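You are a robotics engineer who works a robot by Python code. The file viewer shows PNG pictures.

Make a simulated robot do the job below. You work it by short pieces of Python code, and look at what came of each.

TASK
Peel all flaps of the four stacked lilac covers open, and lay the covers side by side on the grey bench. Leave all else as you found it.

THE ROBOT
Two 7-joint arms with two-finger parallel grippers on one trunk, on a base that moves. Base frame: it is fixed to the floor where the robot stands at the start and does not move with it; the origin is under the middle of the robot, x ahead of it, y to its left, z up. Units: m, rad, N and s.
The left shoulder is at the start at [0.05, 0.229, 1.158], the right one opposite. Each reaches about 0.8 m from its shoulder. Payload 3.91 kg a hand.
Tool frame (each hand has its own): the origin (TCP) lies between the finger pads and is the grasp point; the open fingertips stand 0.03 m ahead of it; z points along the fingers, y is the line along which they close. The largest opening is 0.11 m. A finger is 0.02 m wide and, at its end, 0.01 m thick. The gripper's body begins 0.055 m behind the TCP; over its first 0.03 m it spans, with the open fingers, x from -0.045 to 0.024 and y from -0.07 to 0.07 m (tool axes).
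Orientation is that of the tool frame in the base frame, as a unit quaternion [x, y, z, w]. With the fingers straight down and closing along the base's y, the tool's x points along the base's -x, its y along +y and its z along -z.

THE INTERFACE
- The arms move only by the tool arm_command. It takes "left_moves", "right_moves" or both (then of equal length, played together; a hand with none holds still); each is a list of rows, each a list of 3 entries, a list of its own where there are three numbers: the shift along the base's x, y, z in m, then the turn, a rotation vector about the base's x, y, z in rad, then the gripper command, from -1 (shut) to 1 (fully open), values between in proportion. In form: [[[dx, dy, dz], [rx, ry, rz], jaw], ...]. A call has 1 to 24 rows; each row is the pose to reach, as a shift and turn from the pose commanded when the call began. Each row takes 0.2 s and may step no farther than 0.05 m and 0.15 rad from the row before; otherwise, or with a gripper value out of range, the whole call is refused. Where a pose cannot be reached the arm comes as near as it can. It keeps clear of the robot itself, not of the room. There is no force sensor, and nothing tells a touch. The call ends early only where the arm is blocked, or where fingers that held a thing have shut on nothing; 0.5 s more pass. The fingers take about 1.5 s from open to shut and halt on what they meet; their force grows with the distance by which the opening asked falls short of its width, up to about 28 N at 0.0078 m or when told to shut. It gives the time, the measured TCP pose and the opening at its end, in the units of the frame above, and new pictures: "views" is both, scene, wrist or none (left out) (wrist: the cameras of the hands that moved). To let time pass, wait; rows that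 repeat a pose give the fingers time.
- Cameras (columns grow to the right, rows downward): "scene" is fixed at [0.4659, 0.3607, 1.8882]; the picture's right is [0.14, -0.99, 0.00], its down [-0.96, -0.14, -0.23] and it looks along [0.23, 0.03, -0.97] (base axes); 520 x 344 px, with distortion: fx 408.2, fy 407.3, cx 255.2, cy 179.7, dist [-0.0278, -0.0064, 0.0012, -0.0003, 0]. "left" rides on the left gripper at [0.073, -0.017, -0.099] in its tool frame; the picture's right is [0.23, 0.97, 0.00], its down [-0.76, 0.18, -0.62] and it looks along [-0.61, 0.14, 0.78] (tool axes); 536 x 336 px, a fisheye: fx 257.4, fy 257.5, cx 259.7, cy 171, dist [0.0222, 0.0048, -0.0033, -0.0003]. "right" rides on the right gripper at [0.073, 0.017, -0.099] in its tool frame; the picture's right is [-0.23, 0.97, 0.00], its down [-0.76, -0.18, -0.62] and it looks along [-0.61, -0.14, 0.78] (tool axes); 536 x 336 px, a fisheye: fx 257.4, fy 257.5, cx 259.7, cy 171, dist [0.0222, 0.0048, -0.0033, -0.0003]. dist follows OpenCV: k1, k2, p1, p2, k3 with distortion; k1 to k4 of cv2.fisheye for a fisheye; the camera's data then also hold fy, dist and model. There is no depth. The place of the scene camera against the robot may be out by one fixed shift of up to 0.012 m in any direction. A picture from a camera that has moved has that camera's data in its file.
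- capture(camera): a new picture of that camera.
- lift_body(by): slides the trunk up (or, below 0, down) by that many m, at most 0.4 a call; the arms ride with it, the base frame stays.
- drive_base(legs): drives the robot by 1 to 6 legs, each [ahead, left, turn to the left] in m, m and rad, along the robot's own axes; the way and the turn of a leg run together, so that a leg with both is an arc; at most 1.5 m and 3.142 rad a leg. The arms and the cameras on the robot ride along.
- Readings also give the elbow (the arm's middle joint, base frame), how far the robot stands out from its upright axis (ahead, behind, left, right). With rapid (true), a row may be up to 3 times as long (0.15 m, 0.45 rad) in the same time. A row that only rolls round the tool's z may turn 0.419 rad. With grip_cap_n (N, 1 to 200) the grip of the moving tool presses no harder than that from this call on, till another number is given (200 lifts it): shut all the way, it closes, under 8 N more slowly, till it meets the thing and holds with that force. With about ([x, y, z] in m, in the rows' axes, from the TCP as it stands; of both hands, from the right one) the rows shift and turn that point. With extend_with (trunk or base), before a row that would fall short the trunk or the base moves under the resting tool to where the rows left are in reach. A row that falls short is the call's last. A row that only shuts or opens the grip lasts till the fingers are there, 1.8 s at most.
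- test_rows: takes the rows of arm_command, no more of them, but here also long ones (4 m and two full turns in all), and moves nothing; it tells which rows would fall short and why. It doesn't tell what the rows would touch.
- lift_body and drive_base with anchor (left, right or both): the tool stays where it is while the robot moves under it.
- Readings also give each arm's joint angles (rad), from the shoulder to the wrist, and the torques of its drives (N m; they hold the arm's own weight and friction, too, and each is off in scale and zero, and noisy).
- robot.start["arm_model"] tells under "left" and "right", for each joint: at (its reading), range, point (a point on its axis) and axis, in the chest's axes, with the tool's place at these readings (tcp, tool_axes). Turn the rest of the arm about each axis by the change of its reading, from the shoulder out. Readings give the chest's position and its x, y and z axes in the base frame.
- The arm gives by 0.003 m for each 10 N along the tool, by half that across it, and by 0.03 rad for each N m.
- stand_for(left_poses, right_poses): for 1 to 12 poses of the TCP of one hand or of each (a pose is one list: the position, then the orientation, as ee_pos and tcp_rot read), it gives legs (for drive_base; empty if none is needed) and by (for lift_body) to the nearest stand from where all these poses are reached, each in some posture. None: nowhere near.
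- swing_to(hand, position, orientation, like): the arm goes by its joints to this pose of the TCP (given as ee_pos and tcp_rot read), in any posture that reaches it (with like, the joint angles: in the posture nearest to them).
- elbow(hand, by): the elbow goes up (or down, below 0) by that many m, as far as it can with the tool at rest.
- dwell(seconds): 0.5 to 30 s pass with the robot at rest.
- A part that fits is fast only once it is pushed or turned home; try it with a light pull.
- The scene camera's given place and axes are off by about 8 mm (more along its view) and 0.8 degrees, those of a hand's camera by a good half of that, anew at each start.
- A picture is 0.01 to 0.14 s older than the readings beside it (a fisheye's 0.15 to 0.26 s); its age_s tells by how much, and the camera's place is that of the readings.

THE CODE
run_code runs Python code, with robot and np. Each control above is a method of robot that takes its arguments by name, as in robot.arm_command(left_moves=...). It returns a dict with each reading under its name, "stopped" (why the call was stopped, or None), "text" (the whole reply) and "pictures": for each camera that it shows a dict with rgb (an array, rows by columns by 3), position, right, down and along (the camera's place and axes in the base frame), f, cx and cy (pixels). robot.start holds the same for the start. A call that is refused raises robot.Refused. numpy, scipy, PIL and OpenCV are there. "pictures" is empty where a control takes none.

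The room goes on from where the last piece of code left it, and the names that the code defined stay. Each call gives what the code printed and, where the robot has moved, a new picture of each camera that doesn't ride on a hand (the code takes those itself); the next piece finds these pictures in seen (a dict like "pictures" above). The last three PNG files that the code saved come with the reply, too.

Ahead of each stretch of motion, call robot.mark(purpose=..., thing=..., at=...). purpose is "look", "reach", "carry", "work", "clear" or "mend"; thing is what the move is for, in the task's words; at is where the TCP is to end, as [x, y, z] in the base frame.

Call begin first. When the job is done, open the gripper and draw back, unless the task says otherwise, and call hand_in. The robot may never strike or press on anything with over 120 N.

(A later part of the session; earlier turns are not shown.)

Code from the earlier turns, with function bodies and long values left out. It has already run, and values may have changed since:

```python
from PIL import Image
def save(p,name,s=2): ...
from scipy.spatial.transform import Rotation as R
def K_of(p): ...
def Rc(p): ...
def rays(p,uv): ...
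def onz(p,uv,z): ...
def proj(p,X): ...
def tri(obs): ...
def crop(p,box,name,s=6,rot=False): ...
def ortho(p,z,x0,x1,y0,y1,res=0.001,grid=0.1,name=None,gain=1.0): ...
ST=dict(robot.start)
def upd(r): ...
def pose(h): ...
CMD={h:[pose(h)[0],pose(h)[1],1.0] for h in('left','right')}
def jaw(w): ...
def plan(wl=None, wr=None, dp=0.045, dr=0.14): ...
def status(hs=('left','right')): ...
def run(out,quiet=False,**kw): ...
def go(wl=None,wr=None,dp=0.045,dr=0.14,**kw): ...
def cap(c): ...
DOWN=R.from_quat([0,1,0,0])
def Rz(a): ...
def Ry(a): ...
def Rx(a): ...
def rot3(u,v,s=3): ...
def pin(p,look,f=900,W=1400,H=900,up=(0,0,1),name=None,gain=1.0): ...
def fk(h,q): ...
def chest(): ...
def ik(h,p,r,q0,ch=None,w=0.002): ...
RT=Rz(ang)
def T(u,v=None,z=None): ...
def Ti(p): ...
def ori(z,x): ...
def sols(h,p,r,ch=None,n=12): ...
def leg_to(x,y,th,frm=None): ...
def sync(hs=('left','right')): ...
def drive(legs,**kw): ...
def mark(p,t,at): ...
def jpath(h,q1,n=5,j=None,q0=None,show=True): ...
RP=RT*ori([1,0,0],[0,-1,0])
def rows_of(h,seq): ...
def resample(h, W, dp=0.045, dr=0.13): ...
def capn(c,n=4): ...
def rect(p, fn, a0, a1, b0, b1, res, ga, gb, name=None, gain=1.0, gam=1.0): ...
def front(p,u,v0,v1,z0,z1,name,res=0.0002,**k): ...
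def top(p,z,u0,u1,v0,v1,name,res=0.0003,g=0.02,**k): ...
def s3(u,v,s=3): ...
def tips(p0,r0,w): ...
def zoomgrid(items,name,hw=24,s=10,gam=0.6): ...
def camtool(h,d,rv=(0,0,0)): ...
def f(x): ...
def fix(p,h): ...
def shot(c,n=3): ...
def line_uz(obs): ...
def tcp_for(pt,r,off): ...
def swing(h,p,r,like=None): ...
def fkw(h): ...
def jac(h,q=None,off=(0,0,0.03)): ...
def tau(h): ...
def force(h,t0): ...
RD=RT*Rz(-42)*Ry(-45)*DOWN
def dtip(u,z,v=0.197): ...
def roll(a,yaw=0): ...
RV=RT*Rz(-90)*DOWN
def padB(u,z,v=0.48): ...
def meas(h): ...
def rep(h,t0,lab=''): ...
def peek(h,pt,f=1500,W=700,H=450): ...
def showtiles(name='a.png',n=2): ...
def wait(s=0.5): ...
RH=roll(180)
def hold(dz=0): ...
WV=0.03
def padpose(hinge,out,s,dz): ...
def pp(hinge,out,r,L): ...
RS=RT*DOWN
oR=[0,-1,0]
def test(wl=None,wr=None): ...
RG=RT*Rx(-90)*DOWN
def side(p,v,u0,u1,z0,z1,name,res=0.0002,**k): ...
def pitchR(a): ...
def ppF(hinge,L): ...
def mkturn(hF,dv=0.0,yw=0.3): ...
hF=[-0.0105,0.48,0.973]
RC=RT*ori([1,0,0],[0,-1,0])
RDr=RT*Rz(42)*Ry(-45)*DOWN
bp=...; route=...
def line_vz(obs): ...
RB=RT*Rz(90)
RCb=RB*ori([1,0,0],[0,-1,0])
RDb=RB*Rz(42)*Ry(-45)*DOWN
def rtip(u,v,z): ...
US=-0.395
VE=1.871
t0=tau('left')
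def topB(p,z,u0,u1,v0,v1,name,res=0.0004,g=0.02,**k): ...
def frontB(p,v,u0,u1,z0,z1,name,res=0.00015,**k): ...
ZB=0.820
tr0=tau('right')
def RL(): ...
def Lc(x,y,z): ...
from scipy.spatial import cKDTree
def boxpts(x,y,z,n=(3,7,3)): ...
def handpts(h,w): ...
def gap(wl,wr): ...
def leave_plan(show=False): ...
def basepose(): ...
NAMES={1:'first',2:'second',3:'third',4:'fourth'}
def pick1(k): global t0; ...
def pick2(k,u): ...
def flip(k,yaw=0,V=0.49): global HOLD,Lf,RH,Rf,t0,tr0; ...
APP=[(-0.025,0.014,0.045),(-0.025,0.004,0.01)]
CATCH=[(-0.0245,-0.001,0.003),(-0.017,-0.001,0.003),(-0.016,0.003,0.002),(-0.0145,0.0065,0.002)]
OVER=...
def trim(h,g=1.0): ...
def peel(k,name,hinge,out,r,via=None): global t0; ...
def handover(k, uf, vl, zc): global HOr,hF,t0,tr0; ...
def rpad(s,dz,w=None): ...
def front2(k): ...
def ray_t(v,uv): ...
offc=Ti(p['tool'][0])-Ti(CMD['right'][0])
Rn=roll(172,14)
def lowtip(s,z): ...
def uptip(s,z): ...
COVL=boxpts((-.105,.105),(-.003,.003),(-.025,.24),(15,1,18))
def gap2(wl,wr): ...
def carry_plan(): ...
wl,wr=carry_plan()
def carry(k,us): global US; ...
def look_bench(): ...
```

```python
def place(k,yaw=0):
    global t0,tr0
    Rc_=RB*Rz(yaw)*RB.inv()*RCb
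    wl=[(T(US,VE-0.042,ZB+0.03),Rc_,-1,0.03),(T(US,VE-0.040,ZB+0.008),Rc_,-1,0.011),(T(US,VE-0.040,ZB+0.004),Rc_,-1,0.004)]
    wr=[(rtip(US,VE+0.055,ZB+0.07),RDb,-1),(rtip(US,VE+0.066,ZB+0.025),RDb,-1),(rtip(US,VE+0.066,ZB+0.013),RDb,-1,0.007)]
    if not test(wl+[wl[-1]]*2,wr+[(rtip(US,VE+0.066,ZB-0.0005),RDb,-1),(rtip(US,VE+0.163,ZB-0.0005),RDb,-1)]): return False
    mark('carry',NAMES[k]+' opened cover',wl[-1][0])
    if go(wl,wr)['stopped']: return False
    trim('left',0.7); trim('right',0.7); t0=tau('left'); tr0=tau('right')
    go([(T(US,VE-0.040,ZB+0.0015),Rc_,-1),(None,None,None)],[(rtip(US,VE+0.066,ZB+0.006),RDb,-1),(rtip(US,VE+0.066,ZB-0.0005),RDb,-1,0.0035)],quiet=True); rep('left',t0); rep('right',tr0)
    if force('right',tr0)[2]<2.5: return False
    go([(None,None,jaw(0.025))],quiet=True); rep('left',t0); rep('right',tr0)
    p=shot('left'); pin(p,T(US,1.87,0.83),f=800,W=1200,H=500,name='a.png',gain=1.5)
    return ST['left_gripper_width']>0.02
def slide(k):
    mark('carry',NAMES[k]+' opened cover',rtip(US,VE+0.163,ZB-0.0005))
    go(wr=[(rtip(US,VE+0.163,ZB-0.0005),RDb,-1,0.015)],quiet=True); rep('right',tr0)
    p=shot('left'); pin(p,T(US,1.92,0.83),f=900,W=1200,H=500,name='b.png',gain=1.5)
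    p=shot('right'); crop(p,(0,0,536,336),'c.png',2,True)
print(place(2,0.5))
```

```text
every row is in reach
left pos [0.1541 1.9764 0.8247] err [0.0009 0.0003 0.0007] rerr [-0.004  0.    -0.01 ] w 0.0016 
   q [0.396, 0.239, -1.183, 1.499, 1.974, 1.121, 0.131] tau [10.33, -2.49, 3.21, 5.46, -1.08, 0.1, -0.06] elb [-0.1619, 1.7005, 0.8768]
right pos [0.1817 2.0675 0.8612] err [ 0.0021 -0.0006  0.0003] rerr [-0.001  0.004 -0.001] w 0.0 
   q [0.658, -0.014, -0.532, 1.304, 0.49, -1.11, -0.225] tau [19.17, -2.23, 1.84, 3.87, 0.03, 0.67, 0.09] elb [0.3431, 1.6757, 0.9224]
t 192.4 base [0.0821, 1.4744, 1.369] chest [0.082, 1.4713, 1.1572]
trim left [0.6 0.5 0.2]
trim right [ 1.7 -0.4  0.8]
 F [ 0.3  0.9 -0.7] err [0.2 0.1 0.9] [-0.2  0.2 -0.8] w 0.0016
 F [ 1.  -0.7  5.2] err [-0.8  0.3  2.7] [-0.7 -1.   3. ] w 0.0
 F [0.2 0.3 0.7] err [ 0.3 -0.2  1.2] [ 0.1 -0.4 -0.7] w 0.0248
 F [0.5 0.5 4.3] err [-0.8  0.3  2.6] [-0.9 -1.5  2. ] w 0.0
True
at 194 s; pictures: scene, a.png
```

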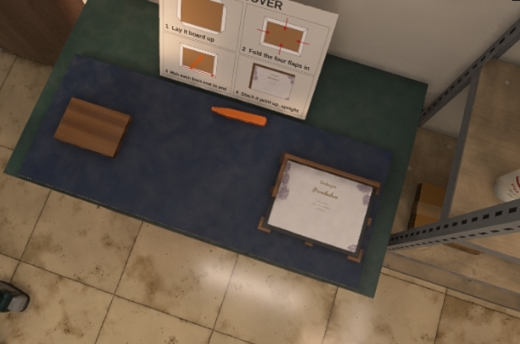

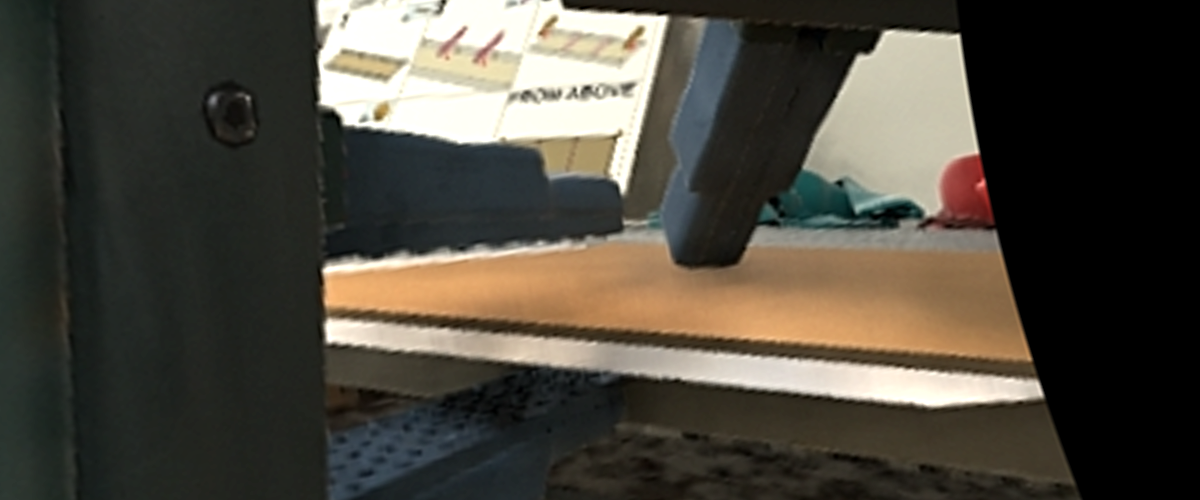

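```python
slide(2)
```

```text
F [-2.9  1.9 -0.1] err [-0.1  0.4  3.2] [-0.6 -0.2  3. ] w 0.0
at 196 s; pictures: scene, b.png, c.png
```

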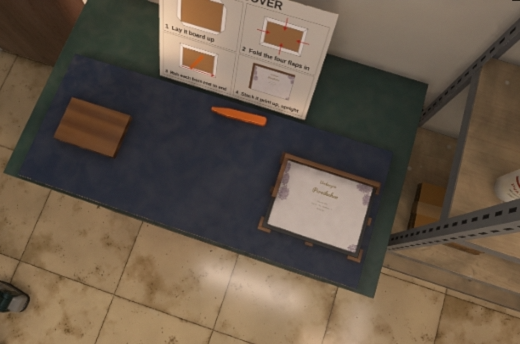

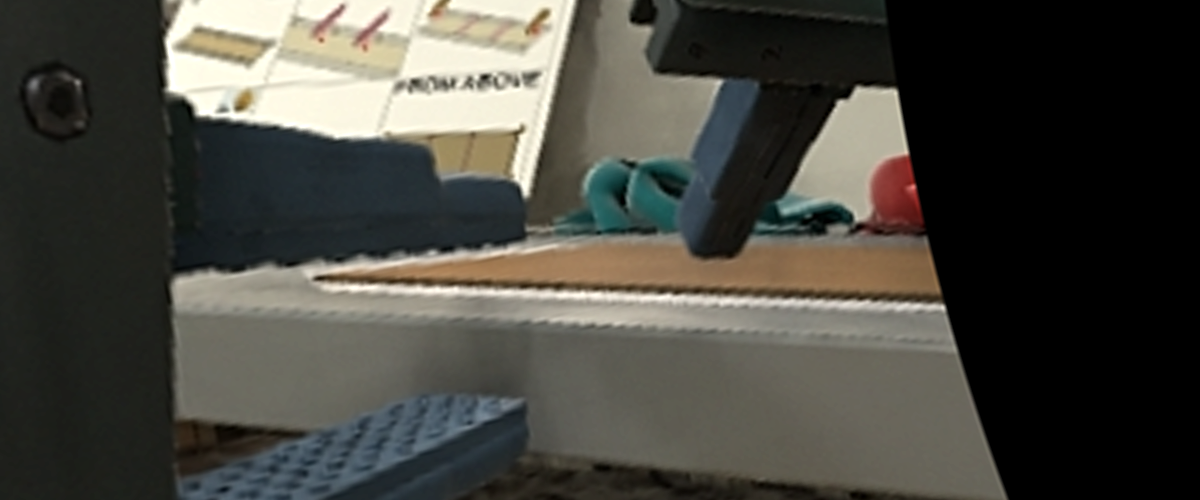

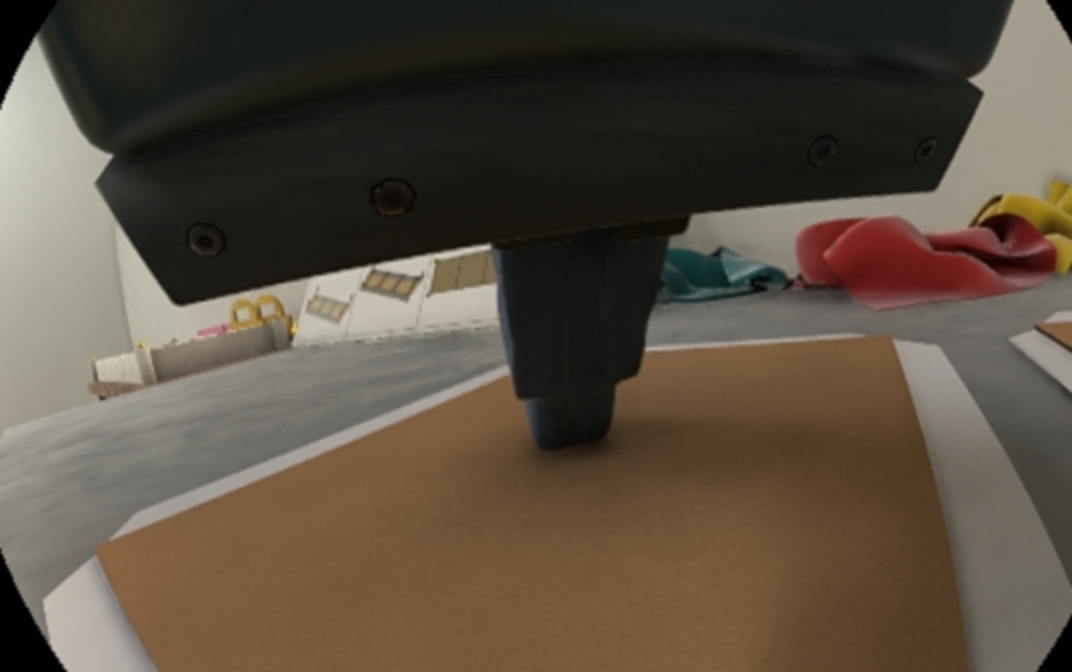

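```python
def leave(k):
    wl,wr=leave_plan()
    if not(gap(wl,wr)>0.035 and test(wl,wr)): return False
    mark('clear',NAMES[k]+' opened cover',wl[-1][0])
    if go(wl,wr)['stopped']: return False
    p=shot('left'); topB(p,0.821,US-0.2,US+0.42,1.84,2.26,'a.png',res=0.0006,g=0.05); crop(p,(0,0,536,336),'b.png',2,True)
    return True
def home():
    mark('reach','stack of lilac covers',dtip(0.222,0.872))
    b=basepose()
    r=drive(route([bp(min(-0.85,b[0]),0.70,-1)])); print(basepose())
    if r['stopped']: return False
    r=drive(route([bp(-0.418,0.35,0)])); print(basepose())
    p=shot('left'); a=top(p,0.869,-0.05,0.3,0.04,0.40,None,res=0.0005); b=top(shot('scene'),0.871,-0.05,0.3,0.04,0.40,None,res=0.0005)
    Image.fromarray(np.hstack([a,b])).save('c.png'); return not r['stopped']
print(leave(2) and home())
```

```text
rows 32 min gap 0.071 at 2
every row is in reach
left pos [0.0969 2.0426 1.0201] err [ 0.0005 -0.0005  0.0001] rerr [ 0.001  0.    -0.004] w 0.0001 
   q [1.585, 0.653, -1.506, 1.634, 1.447, -1.134, 0.276] tau [15.45, 0.81, 6.6, -0.1, -0.21, 0.46, -0.05] elb [-0.2524, 1.8557, 1.1626]
right pos [0.3843 1.8605 0.961 ] err [-0.0015 -0.0009  0.001 ] rerr [ 0.002  0.001 -0.004] w 0.0255 
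   q [-0.169, 0.637, -0.424, 2.311, -0.806, -0.763, -0.356] tau [6.98, 2.75, 2.64, 3.76, -0.62, 0.32, 0.07] elb [0.4845, 1.4169, 0.9019]
t 203.6 base [0.0821, 1.4744, 1.369] chest [0.0816, 1.4718, 1.1579]
stopped None [-0.2571, 0.9062, -0.222] t 208.0
[-0.8502  0.7055 -2.5619]
stopped None [0.0987, 0.4832, -0.17] t 211.7
[-0.4254  0.3519  0.4174]
True
at 212 s; pictures: scene, a.png, b.png, c.png
```

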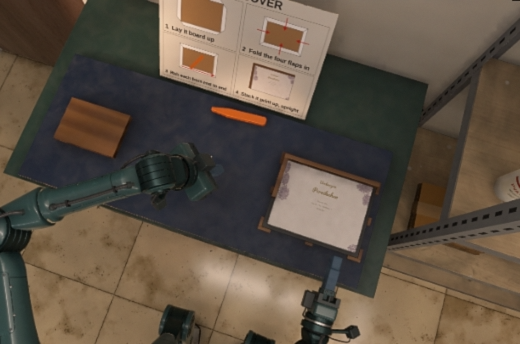

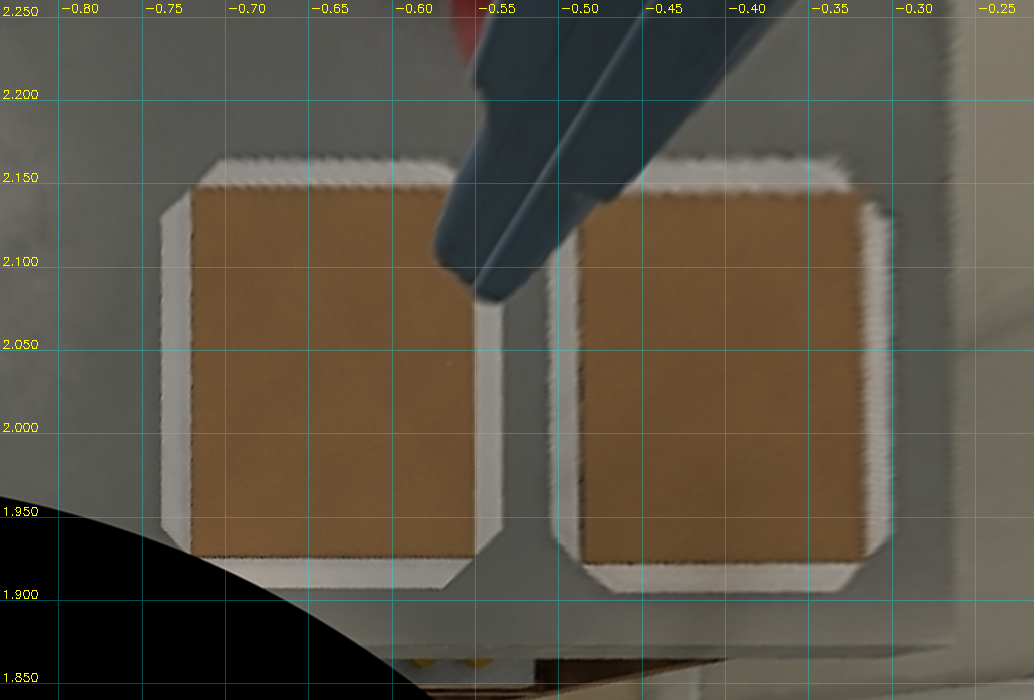

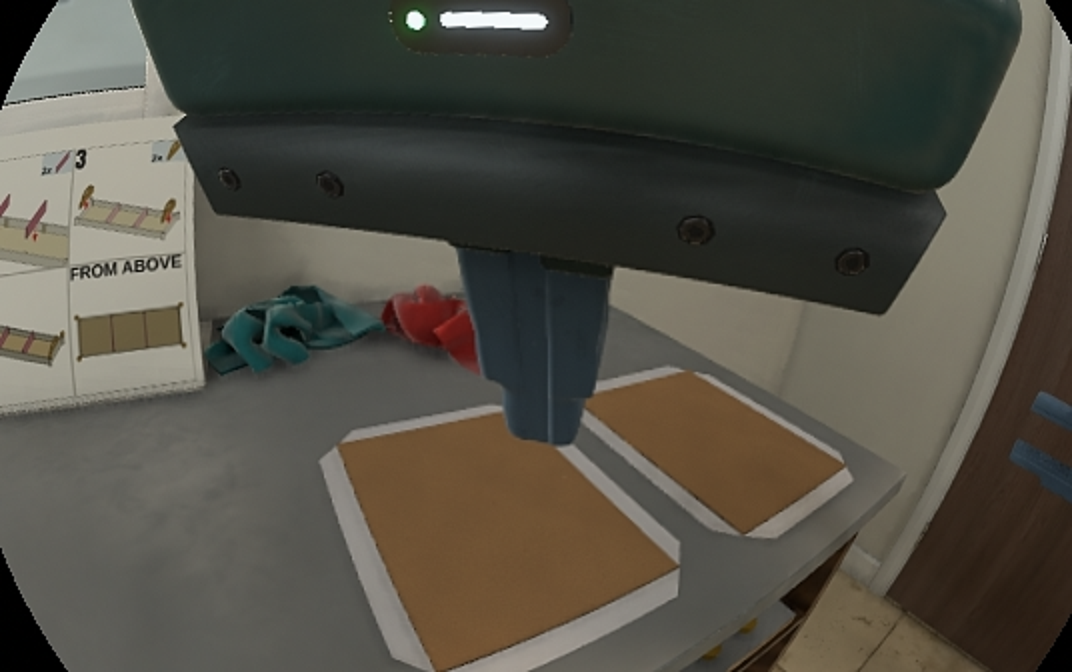

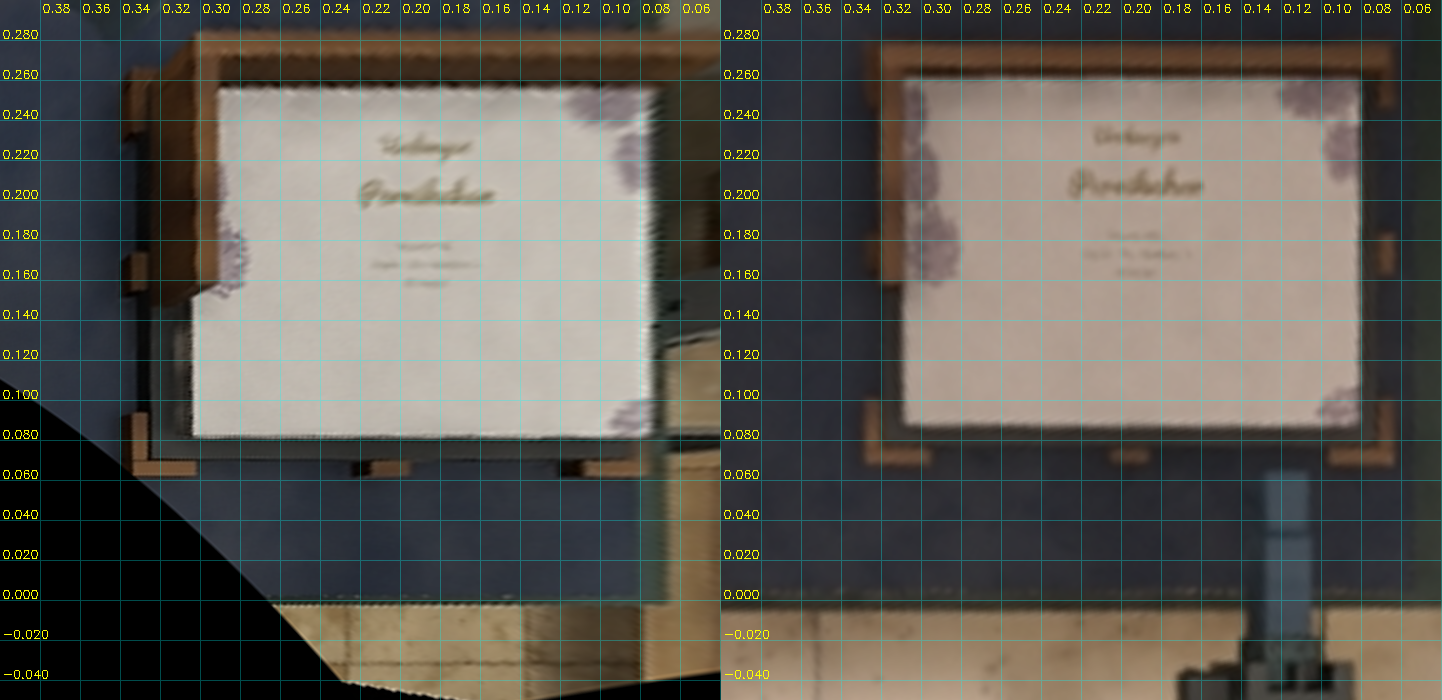

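```python
def pick1(k,zp=0.876):
    global t0,ZP
    dz=-0.004*(k-1); ZP=zp+dz
    wl=[(dtip(0.205,0.925,0.24),RD,-1),(dtip(0.224,0.893+dz,0.196),RD,-1,0.025),(dtip(0.224,0.885+dz,0.196),RD,-1,0.005)]
    wr=[(T(-0.03,0.18,0.905),RP,jaw(0.025)),(T(-0.037,0.191,0.88+dz),RP,jaw(0.022)),(T(-0.037,0.191,0.877+dz),RP,jaw(0.022))]
    if not(gap(wl,wr)>0.03 and test(wl+[(dtip(0.224,ZP,0.196),RD,-1),(dtip(0.098,ZP,0.193),RD,-1)],wr+[wr[-1]]*2)): return False
    mark('reach',NAMES[k]+' lilac cover',dtip(0.224,ZP,0.196))
    if go(wl,wr)['stopped']: return False
    trim('left',0.6); trim('right',0.6); t0=tau('left')
    go([(dtip(0.224,ZP,0.196),RD,-1,0.004)],[(T(-0.037,0.191,0.877+dz),RP,None)],quiet=True); rep('left',t0)
    return force('left',t0)[2]>2.5
def pick2(k,u,v=0.192):
    mark('work',NAMES[k]+' lilac cover',dtip(0.1,ZP,0.192))
    go([(dtip(u,ZP,v),RD,-1,0.013)],quiet=True); rep('left',t0)
    p=shot('right'); pin(p,T(0.0,0.21,0.87),f=600,W=1100,H=600,name='b.png',gain=1.5)
    top(shot('scene',6),ZP+0.002,-0.1,0.3,0.02,0.38,'c.png',res=0.0005,gam=0.7)
ok=pick1(3); print(ok)
if ok: pick2(3,0.099)
```

```text
rows 10 min gap 0.117 at 9
every row is in reach
left pos [0.7024 0.2259 0.9042] err [ 0.0009 -0.0008 -0.0007] rerr [-0.002  0.003  0.004] w 0.0001 
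   q [1.328, -0.129, -1.553, 0.806, 1.133, -0.679, 0.332] tau [18.08, -1.25, 4.68, 1.37, -0.25, 0.51, 0.02] elb [0.4709, 0.5914, 1.0833]
right pos [0.452  0.2568 0.8676] err [-0.0006  0.0004 -0.0014] rerr [ 0.004 -0.     0.005] w 0.0224 
   q [-0.387, 0.431, -0.553, 2.138, -1.428, -0.682, -0.012] tau [2.39, 1.67, 1.24, 4.25, -0.67, 0.06, 0.09] elb [-0.002, 0.1443, 0.8864]
t 214.0 base [0.0989, 0.4829, -0.17] chest [0.1015, 0.4823, 1.1558]
trim left [ 0.3 -0.3 -0.3]
trim right [-0.7  0.2 -1.3]
 F [-2.4  3.   6.9] err [0.  0.2 5.5] [0.2 0.4 4.9] w 0.0001
True
 F [ 2.9 -1.7  4.6] err [2.7 1.5 4.5] [1.8 0.7 5.2] w 0.0001
at 217 s; pictures: scene, b.png, c.png
```

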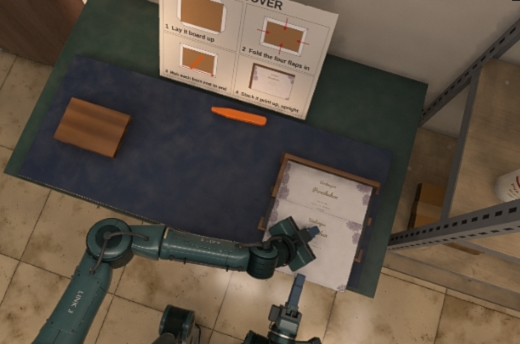

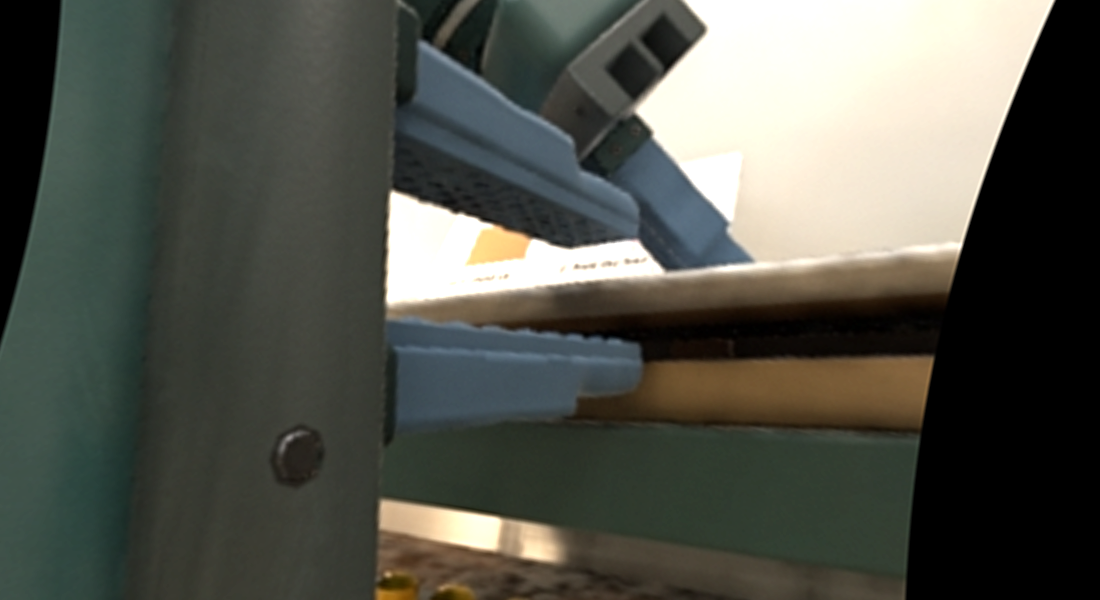

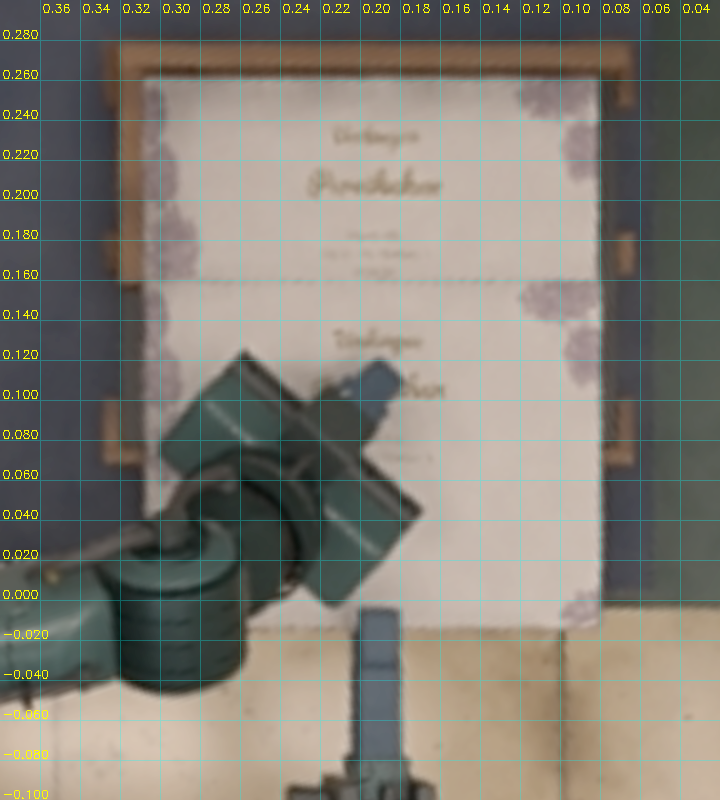

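```python
go([(dtip(0.0865,ZP+0.0005,0.192),RD,-1,0.005)],[(T(-0.0335,0.191,0.8695),RP,None)],quiet=True); rep('left',t0)
p=shot('right'); front(p,-0.028,0.12,0.24,0.84,0.895,'b.png',res=0.0001,gam=0.6); print(Ti(p['position']),Ti(p['tool'][0]))
top(shot('scene',6),ZP+0.002,-0.1,0.3,0.02,0.38,'c.png',res=0.0005,gam=0.7)
```

```text
F [ 3.2 -0.1  4.9] err [3.3 1.  5. ] [4.1 1.  4.7] w 0.0001
[-0.1271  0.123   0.8477] [-0.0334  0.1901  0.8669]
at 218 s; pictures: scene, b.png, c.png
```

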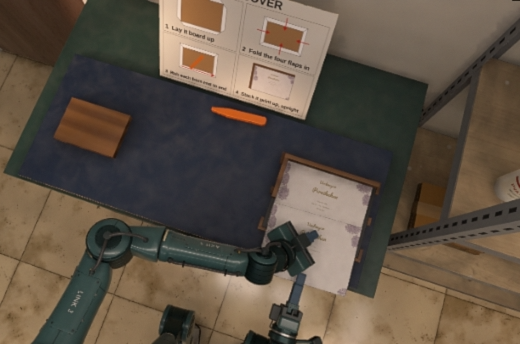

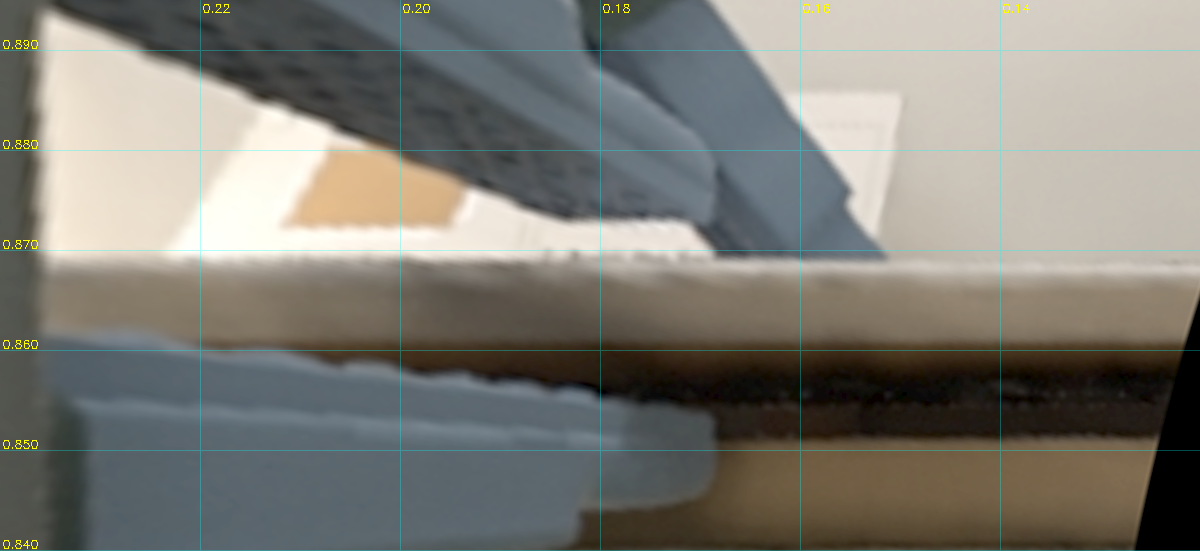

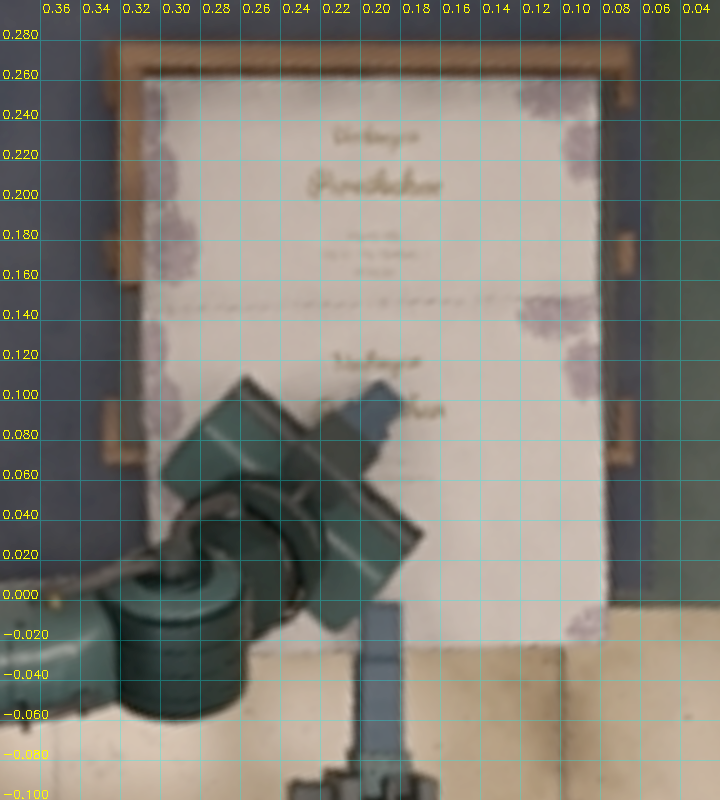

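```python
mark('reach','third lilac cover',CMD['right'][0])
go(wr=[(None,None,-1)])
if 0.0015<ST['right_gripper_width']<0.004: print(flip(3,1.5,V=0.485))
```

```text
right pos [0.4543 0.2549 0.8713] err [-0.0018 -0.0008  0.0018] rerr [-0.003 -0.006  0.001] w 0.002 
   q [-0.377, 0.428, -0.55, 2.131, -1.424, -0.677, -0.012] tau [1.86, 1.61, 0.87, 3.76, -0.49, 0.04, 0.12] elb [0.0033, 0.1463, 0.8849]
t 219.0 base [0.0989, 0.4829, -0.17] chest [0.1018, 0.4822, 1.1577]
rows 35 min gap 0.057 at 0
every row is in reach
left pos [0.6372 0.6141 0.995 ] err [ 0.0011 -0.0026  0.002 ] rerr [0.004 0.004 0.002] w 0.0299 
   q [1.642, 0.81, -1.593, 1.637, 1.628, -1.515, -0.052] tau [14.68, 0.03, 6.49, -0.36, 0.01, 0.02, -0.07] elb [0.45, 0.871, 1.1748]
right pos [0.5064 0.5458 0.8766] err [0.0009 0.0002 0.0016] rerr [-0.004  0.002  0.003] w 0.0019 
   q [0.742, -0.147, -1.831, 1.484, -0.784, -1.778, -3.007] tau [11.73, -5.21, 3.82, 2.4, -1.14, -0.06, 0.13] elb [0.321, 0.2748, 0.9329]
t 226.9 base [0.0989, 0.4829, -0.17] chest [0.1022, 0.4819, 1.1582]
trim left [ 1.5 -2.3  1.2]
trim right [0.7 0.1 1.5]
[0.0153 0.6273 1.0898] [-0.1319  0.5486  0.8942] [-0.0353  0.4851  0.8765]
True
at 227 s; pictures: scene, a.png, c.png
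```

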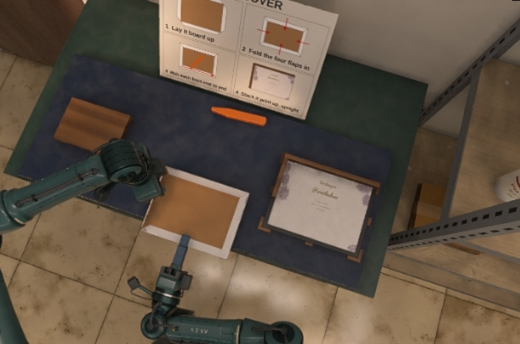

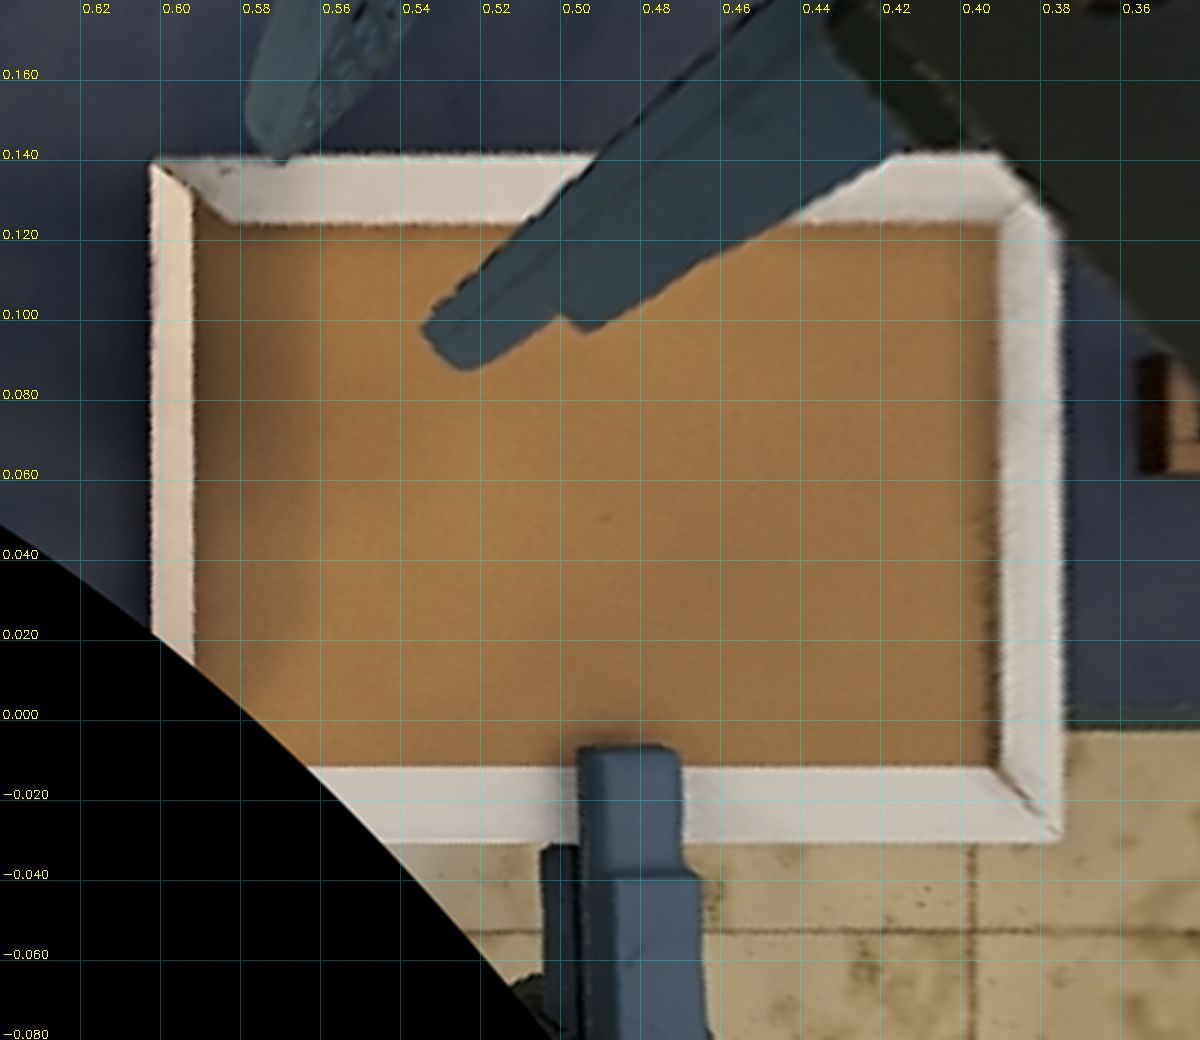

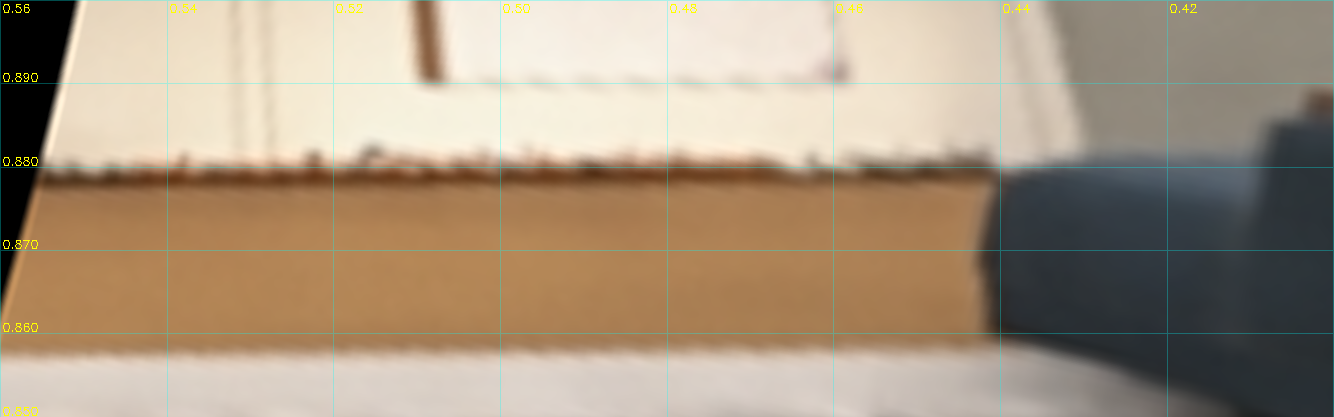

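```python
ZC=0.8768; CV=0.49
p=peel(3,'back',[0.1408,CV,ZC],[1,0,0],RV)
a=top(p,ZC,0.04,0.2,CV-0.1,CV+0.1,None,res=0.0003)
front(shot('right'),0.14,0.40,0.56,0.85,0.90,'b.png',res=0.00015)
Image.fromarray(a).save('a.png')
```

```text
every row is in reach
 F [0. 0. 0.] err [-1.4  1.4 -1.7] [-0.8  1.1 -0.9] w 0.0299
right off [-0.5  0.5 -0. ] [0.1023, 0.482, 1.1574]
 F [ 0.9 -0.1 -1.4] err [-1.2  2.1  0.2] [-1.1  2.9  0.2] w 0.0299
at 234 s; pictures: scene, b.png, a.png
```

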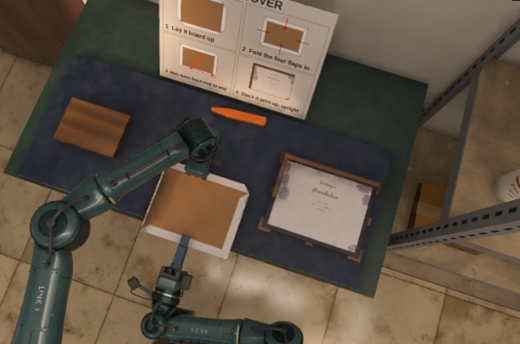

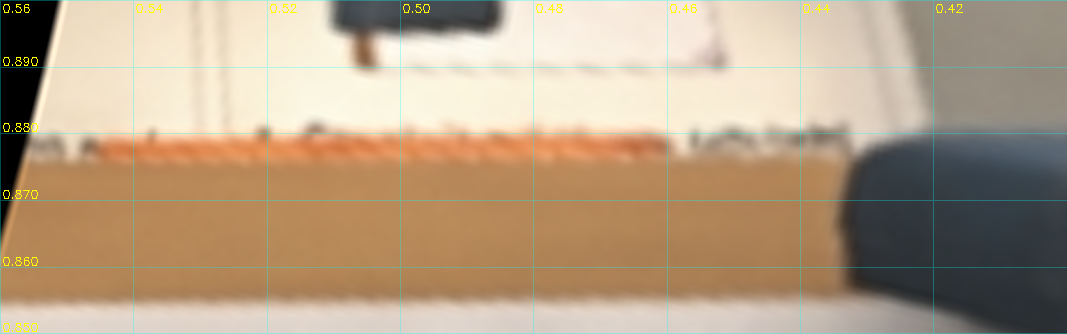

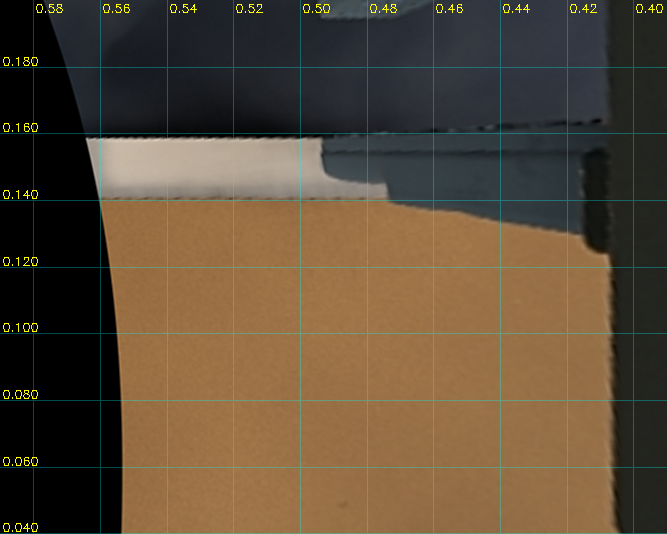

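```python
trim('left',0.8)
p=peel(3,'right',[0.045,0.3778,ZC],[0,-1,0],RS); a=top(p,ZC,-0.04,0.16,0.32,0.52,None,res=0.0003)
def sweep(k,name,hinge,out,r):
    wl=pp(hinge,out,r,[(-0.06,0.012,0.045),(-0.03,0.007,0.015),(0.0,0.006,0.015)]+OVER[3:])
    if not test(wl): return None
    mark('work','%s flap of the %s cover'%(name,NAMES[k]),wl[-1][0])
    if go(wl,quiet=True)['stopped']: return None
    rep('left',t0); return shot('left')
p=sweep(3,'left',[0.045,0.6028,ZC],[0,1,0],RS); b=top(p,ZC,-0.04,0.16,0.47,0.67,None,res=0.0003)
Image.fromarray(np.hstack([b,a])).save('a.png')
top(shot('scene',6),ZC,-0.1,0.2,0.32,0.68,'c.png',res=0.0005,gam=0.7)
```

```text
trim left [-1.2  2.5  0.2]
every row is in reach
 F [0. 0. 0.] err [-0.7  1.  -0.7] [-0.2  1.7 -0.8] w 0.0299
right off [-0.2  0.3  0. ] [0.1023, 0.482, 1.158]
 F [ 0.5 -0.4 -0.9] err [ 2.7 -1.   0.7] [ 3.1 -0.5 -0.1] w 0.0299
every row is in reach
 F [0.7 0.2 0.8] err [ 1.5 -1.3 -0.1] [ 3.1 -1.3  0.2] w 0.0299
at 246 s; pictures: scene, a.png, c.png
```

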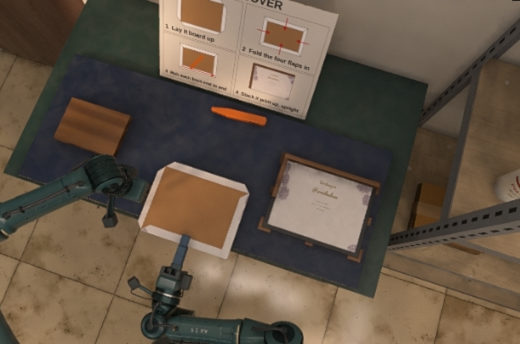

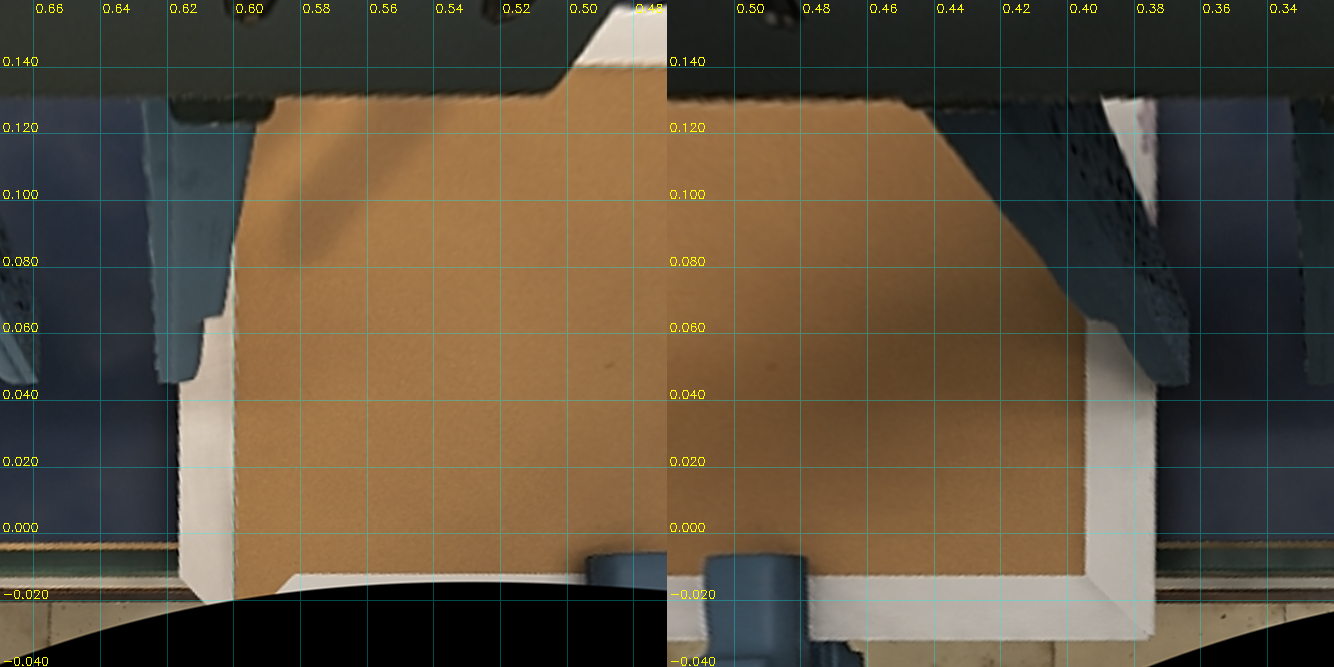

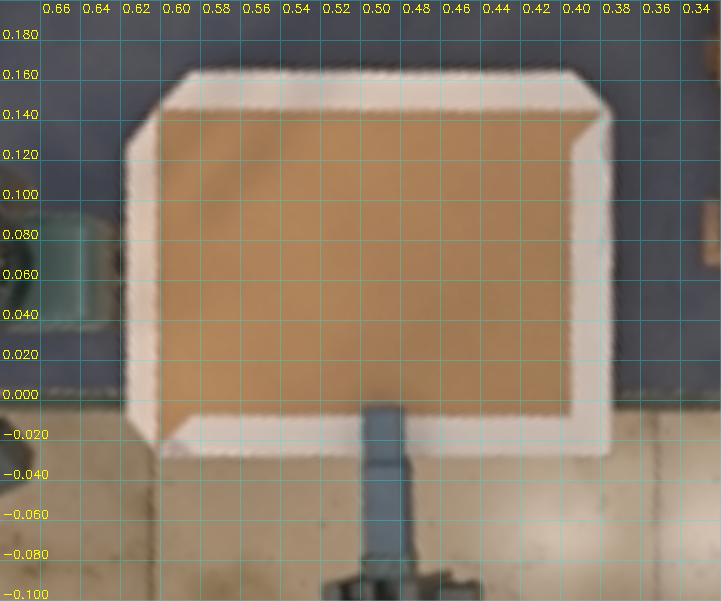

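```python
trim('left',0.8)
hR=[0.045,0.3742,ZC]
mark('mend','right flap of the third cover',padpose(hR,oR,0.02,0.02))
go(pp(hR,oR,RS,APP+[(-0.025,0.002,0.002)]),quiet=True); t0=tau('left'); rep('left',t0)
p=shot('left'); top(p,ZC+0.002,0.0,0.09,0.35,0.43,'a.png',res=0.0001,g=0.01,gam=0.7); print(Ti(p['tool'][0])-Ti(CMD['left'][0]))
```

```text
trim left [ 2.3 -1.3  0. ]
 F [0. 0. 0.] err [-1.2  1.6  0.3] [-1.2  2.3 -0.1] w 0.0299
[-0.0018  0.0026 -0.0006]
at 248 s; pictures: scene, a.png
```

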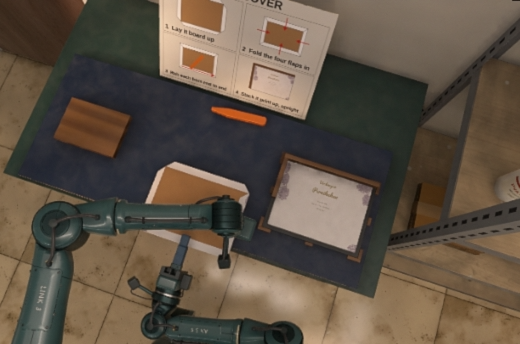

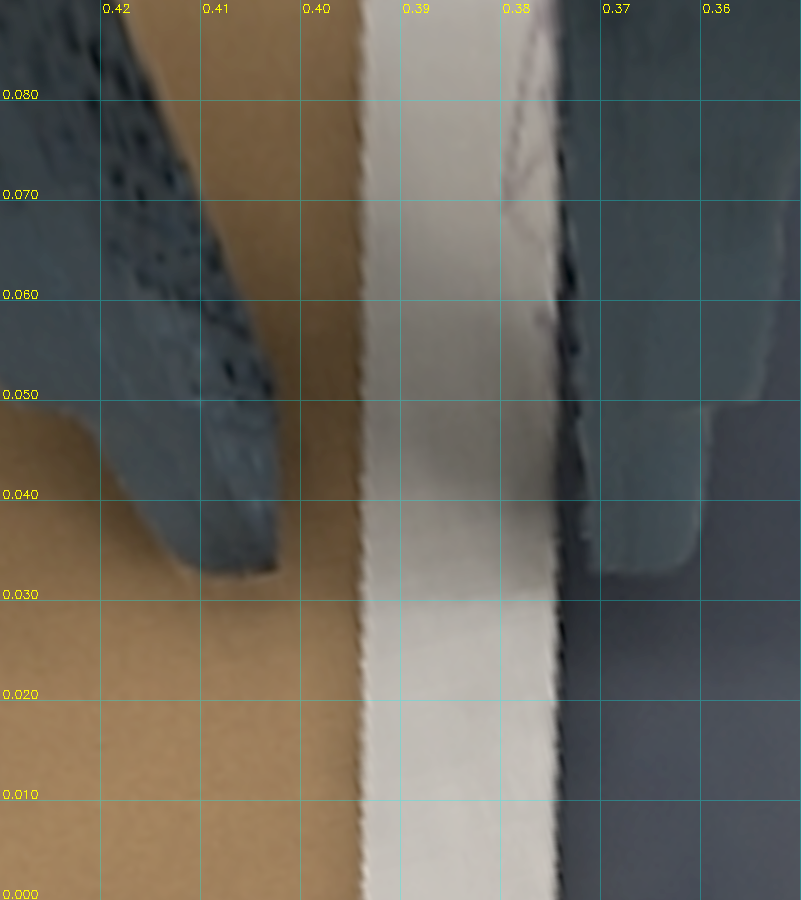

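```python
hR=[0.045,0.3722,ZC-0.0005]
go(pp(hR,oR,RS,CATCH+OVER[:2]),quiet=True); rep('left',t0)
p=shot('left'); top(p,ZC,-0.04,0.12,0.33,0.45,'a.png',res=0.0002,g=0.01,gam=0.7); print(Ti(p['tool'][0])-Ti(CMD['left'][0]))
```

```text
F [ 0.3 -0.2 -0.8] err [-2.4  3.7 -1.1] [-1.6  2.9 -0.6] w 0.0299
[-0.0012  0.0012 -0.0005]
at 251 s; pictures: scene, a.png
```

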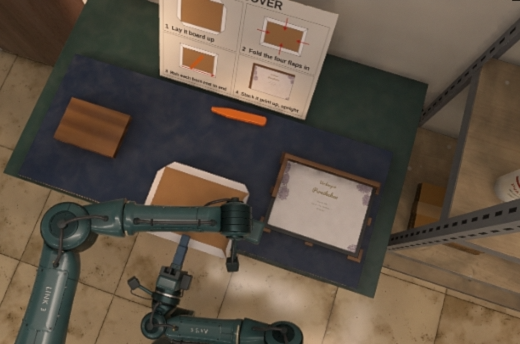

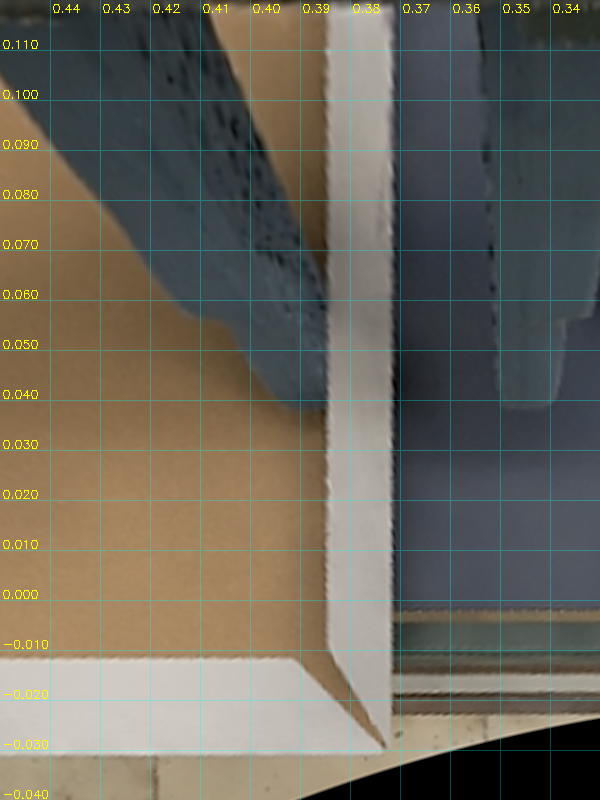

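```python
go(pp([0.045,0.372,ZC],oR,RS,OVER[2:]),quiet=True); rep('left',t0)
p=shot('left'); top(p,ZC,-0.04,0.16,0.32,0.52,'b.png',res=0.0003)
trim('left',0.6)
def handover(k,uf,vl,zc,via=False):
    global hF,HOr,t0,tr0
    d=np.array([-0.0145-uf,0.586-vl,0.955-zc]); p0=Ti(CMD['right'][0]); HOr=p0+d
    hF=[-0.0145,0.488,0.956]; zg=0.9542
    wl=[(T(0.05,0.65,0.958),RT*Rx(-35)*DOWN,jaw(0.035)),(T(0.0705,0.646,zg),RG,jaw(0.035)),(T(0.0705,0.581,zg),RG,jaw(0.028),0.022)]
    wr=[(T(p0+d*[0.3,0.7,0.2]),RH,-1),(T(HOr),RH,-1),(None,None,None)]
    if via: wl=[(T(0.048,0.54,0.95),RT*Rx(-12)*DOWN,jaw(0.035))]+wl; wr=[(None,None,None)]+wr
    if not test(wl,wr): return False
    mark('reach','left edge of the %s cover'%NAMES[k],wl[-1][0])
    if go(wl,wr)['stopped']: return False
    go([(None,None,-1)],quiet=True); rep('left',t0); rep('right',tr0)
    if not 0.0008<ST['left_gripper_width']<0.004: return False
    mark('work','front flap of the %s cover'%NAMES[k],rpad(0.028,0.01))
    go(wr=[(None,None,jaw(WV))],quiet=True); rep('left',t0); rep('right',tr0); print(ST['time_s'])
    p=shot('right'); pin(p,T(0.0,0.5,0.957),f=900,W=1200,H=500,name='a.png',gain=1.2)
    top(shot('scene',6),0.955,-0.1,0.2,0.32,0.68,'c.png',res=0.0005,gam=0.7)
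    return True
print(handover(3,-0.0305,0.5995,ZC,True))
```

```text
F [ 0.2 -0.5 -1. ] err [-1.4  2.3 -1. ] [-1.4  2.6 -0.5] w 0.0299
trim left [-1.4  2.4 -0.7]
every row is in reach
left pos [0.6276 0.6217 0.9528] err [ 0.0004  0.0004 -0.0014] rerr [-0.002 -0.003 -0.004] w 0.027 
   q [0.714, 0.845, -0.801, 1.201, 2.653, -1.408, -0.14] tau [13.53, 6.63, 5.13, 2.51, 1.09, -0.2, -0.02] elb [0.3795, 0.8938, 1.0016]
right pos [0.5192 0.5263 0.9533] err [-0.0004 -0.0031 -0.0014] rerr [-0.003  0.001  0.004] w 0.0019 
   q [1.049, -0.133, -1.874, 1.716, -0.499, -1.939, -3.012] tau [14.13, -3.21, 4.61, 1.66, -1.12, -0.13, 0.1] elb [0.3786, 0.2638, 1.0004]
t 257.2 base [0.0989, 0.483, -0.17] chest [0.1024, 0.4828, 1.1583]
 F [ 1.8 -1.8 -4.4] err [ 0.4  0.6 -1.6] [0.3 1.7 0.6] w 0.0019
 F [-5.1 -0.1  0.4] err [ 0.2 -3.2 -1.4] [-0.  -0.6 -0.4] w 0.0019
 F [ 1.8 -2.7 -4.6] err [ 0.4  0.4 -1.5] [ 0.3  2.  -0.4] w 0.0019
 F [-5.4  0.2  0.5] err [ 0.2 -3.1 -1.4] [-0.  -0.5 -0.3] w 0.03
258.8
True
at 259 s; pictures: scene, b.png, a.png, c.png
```

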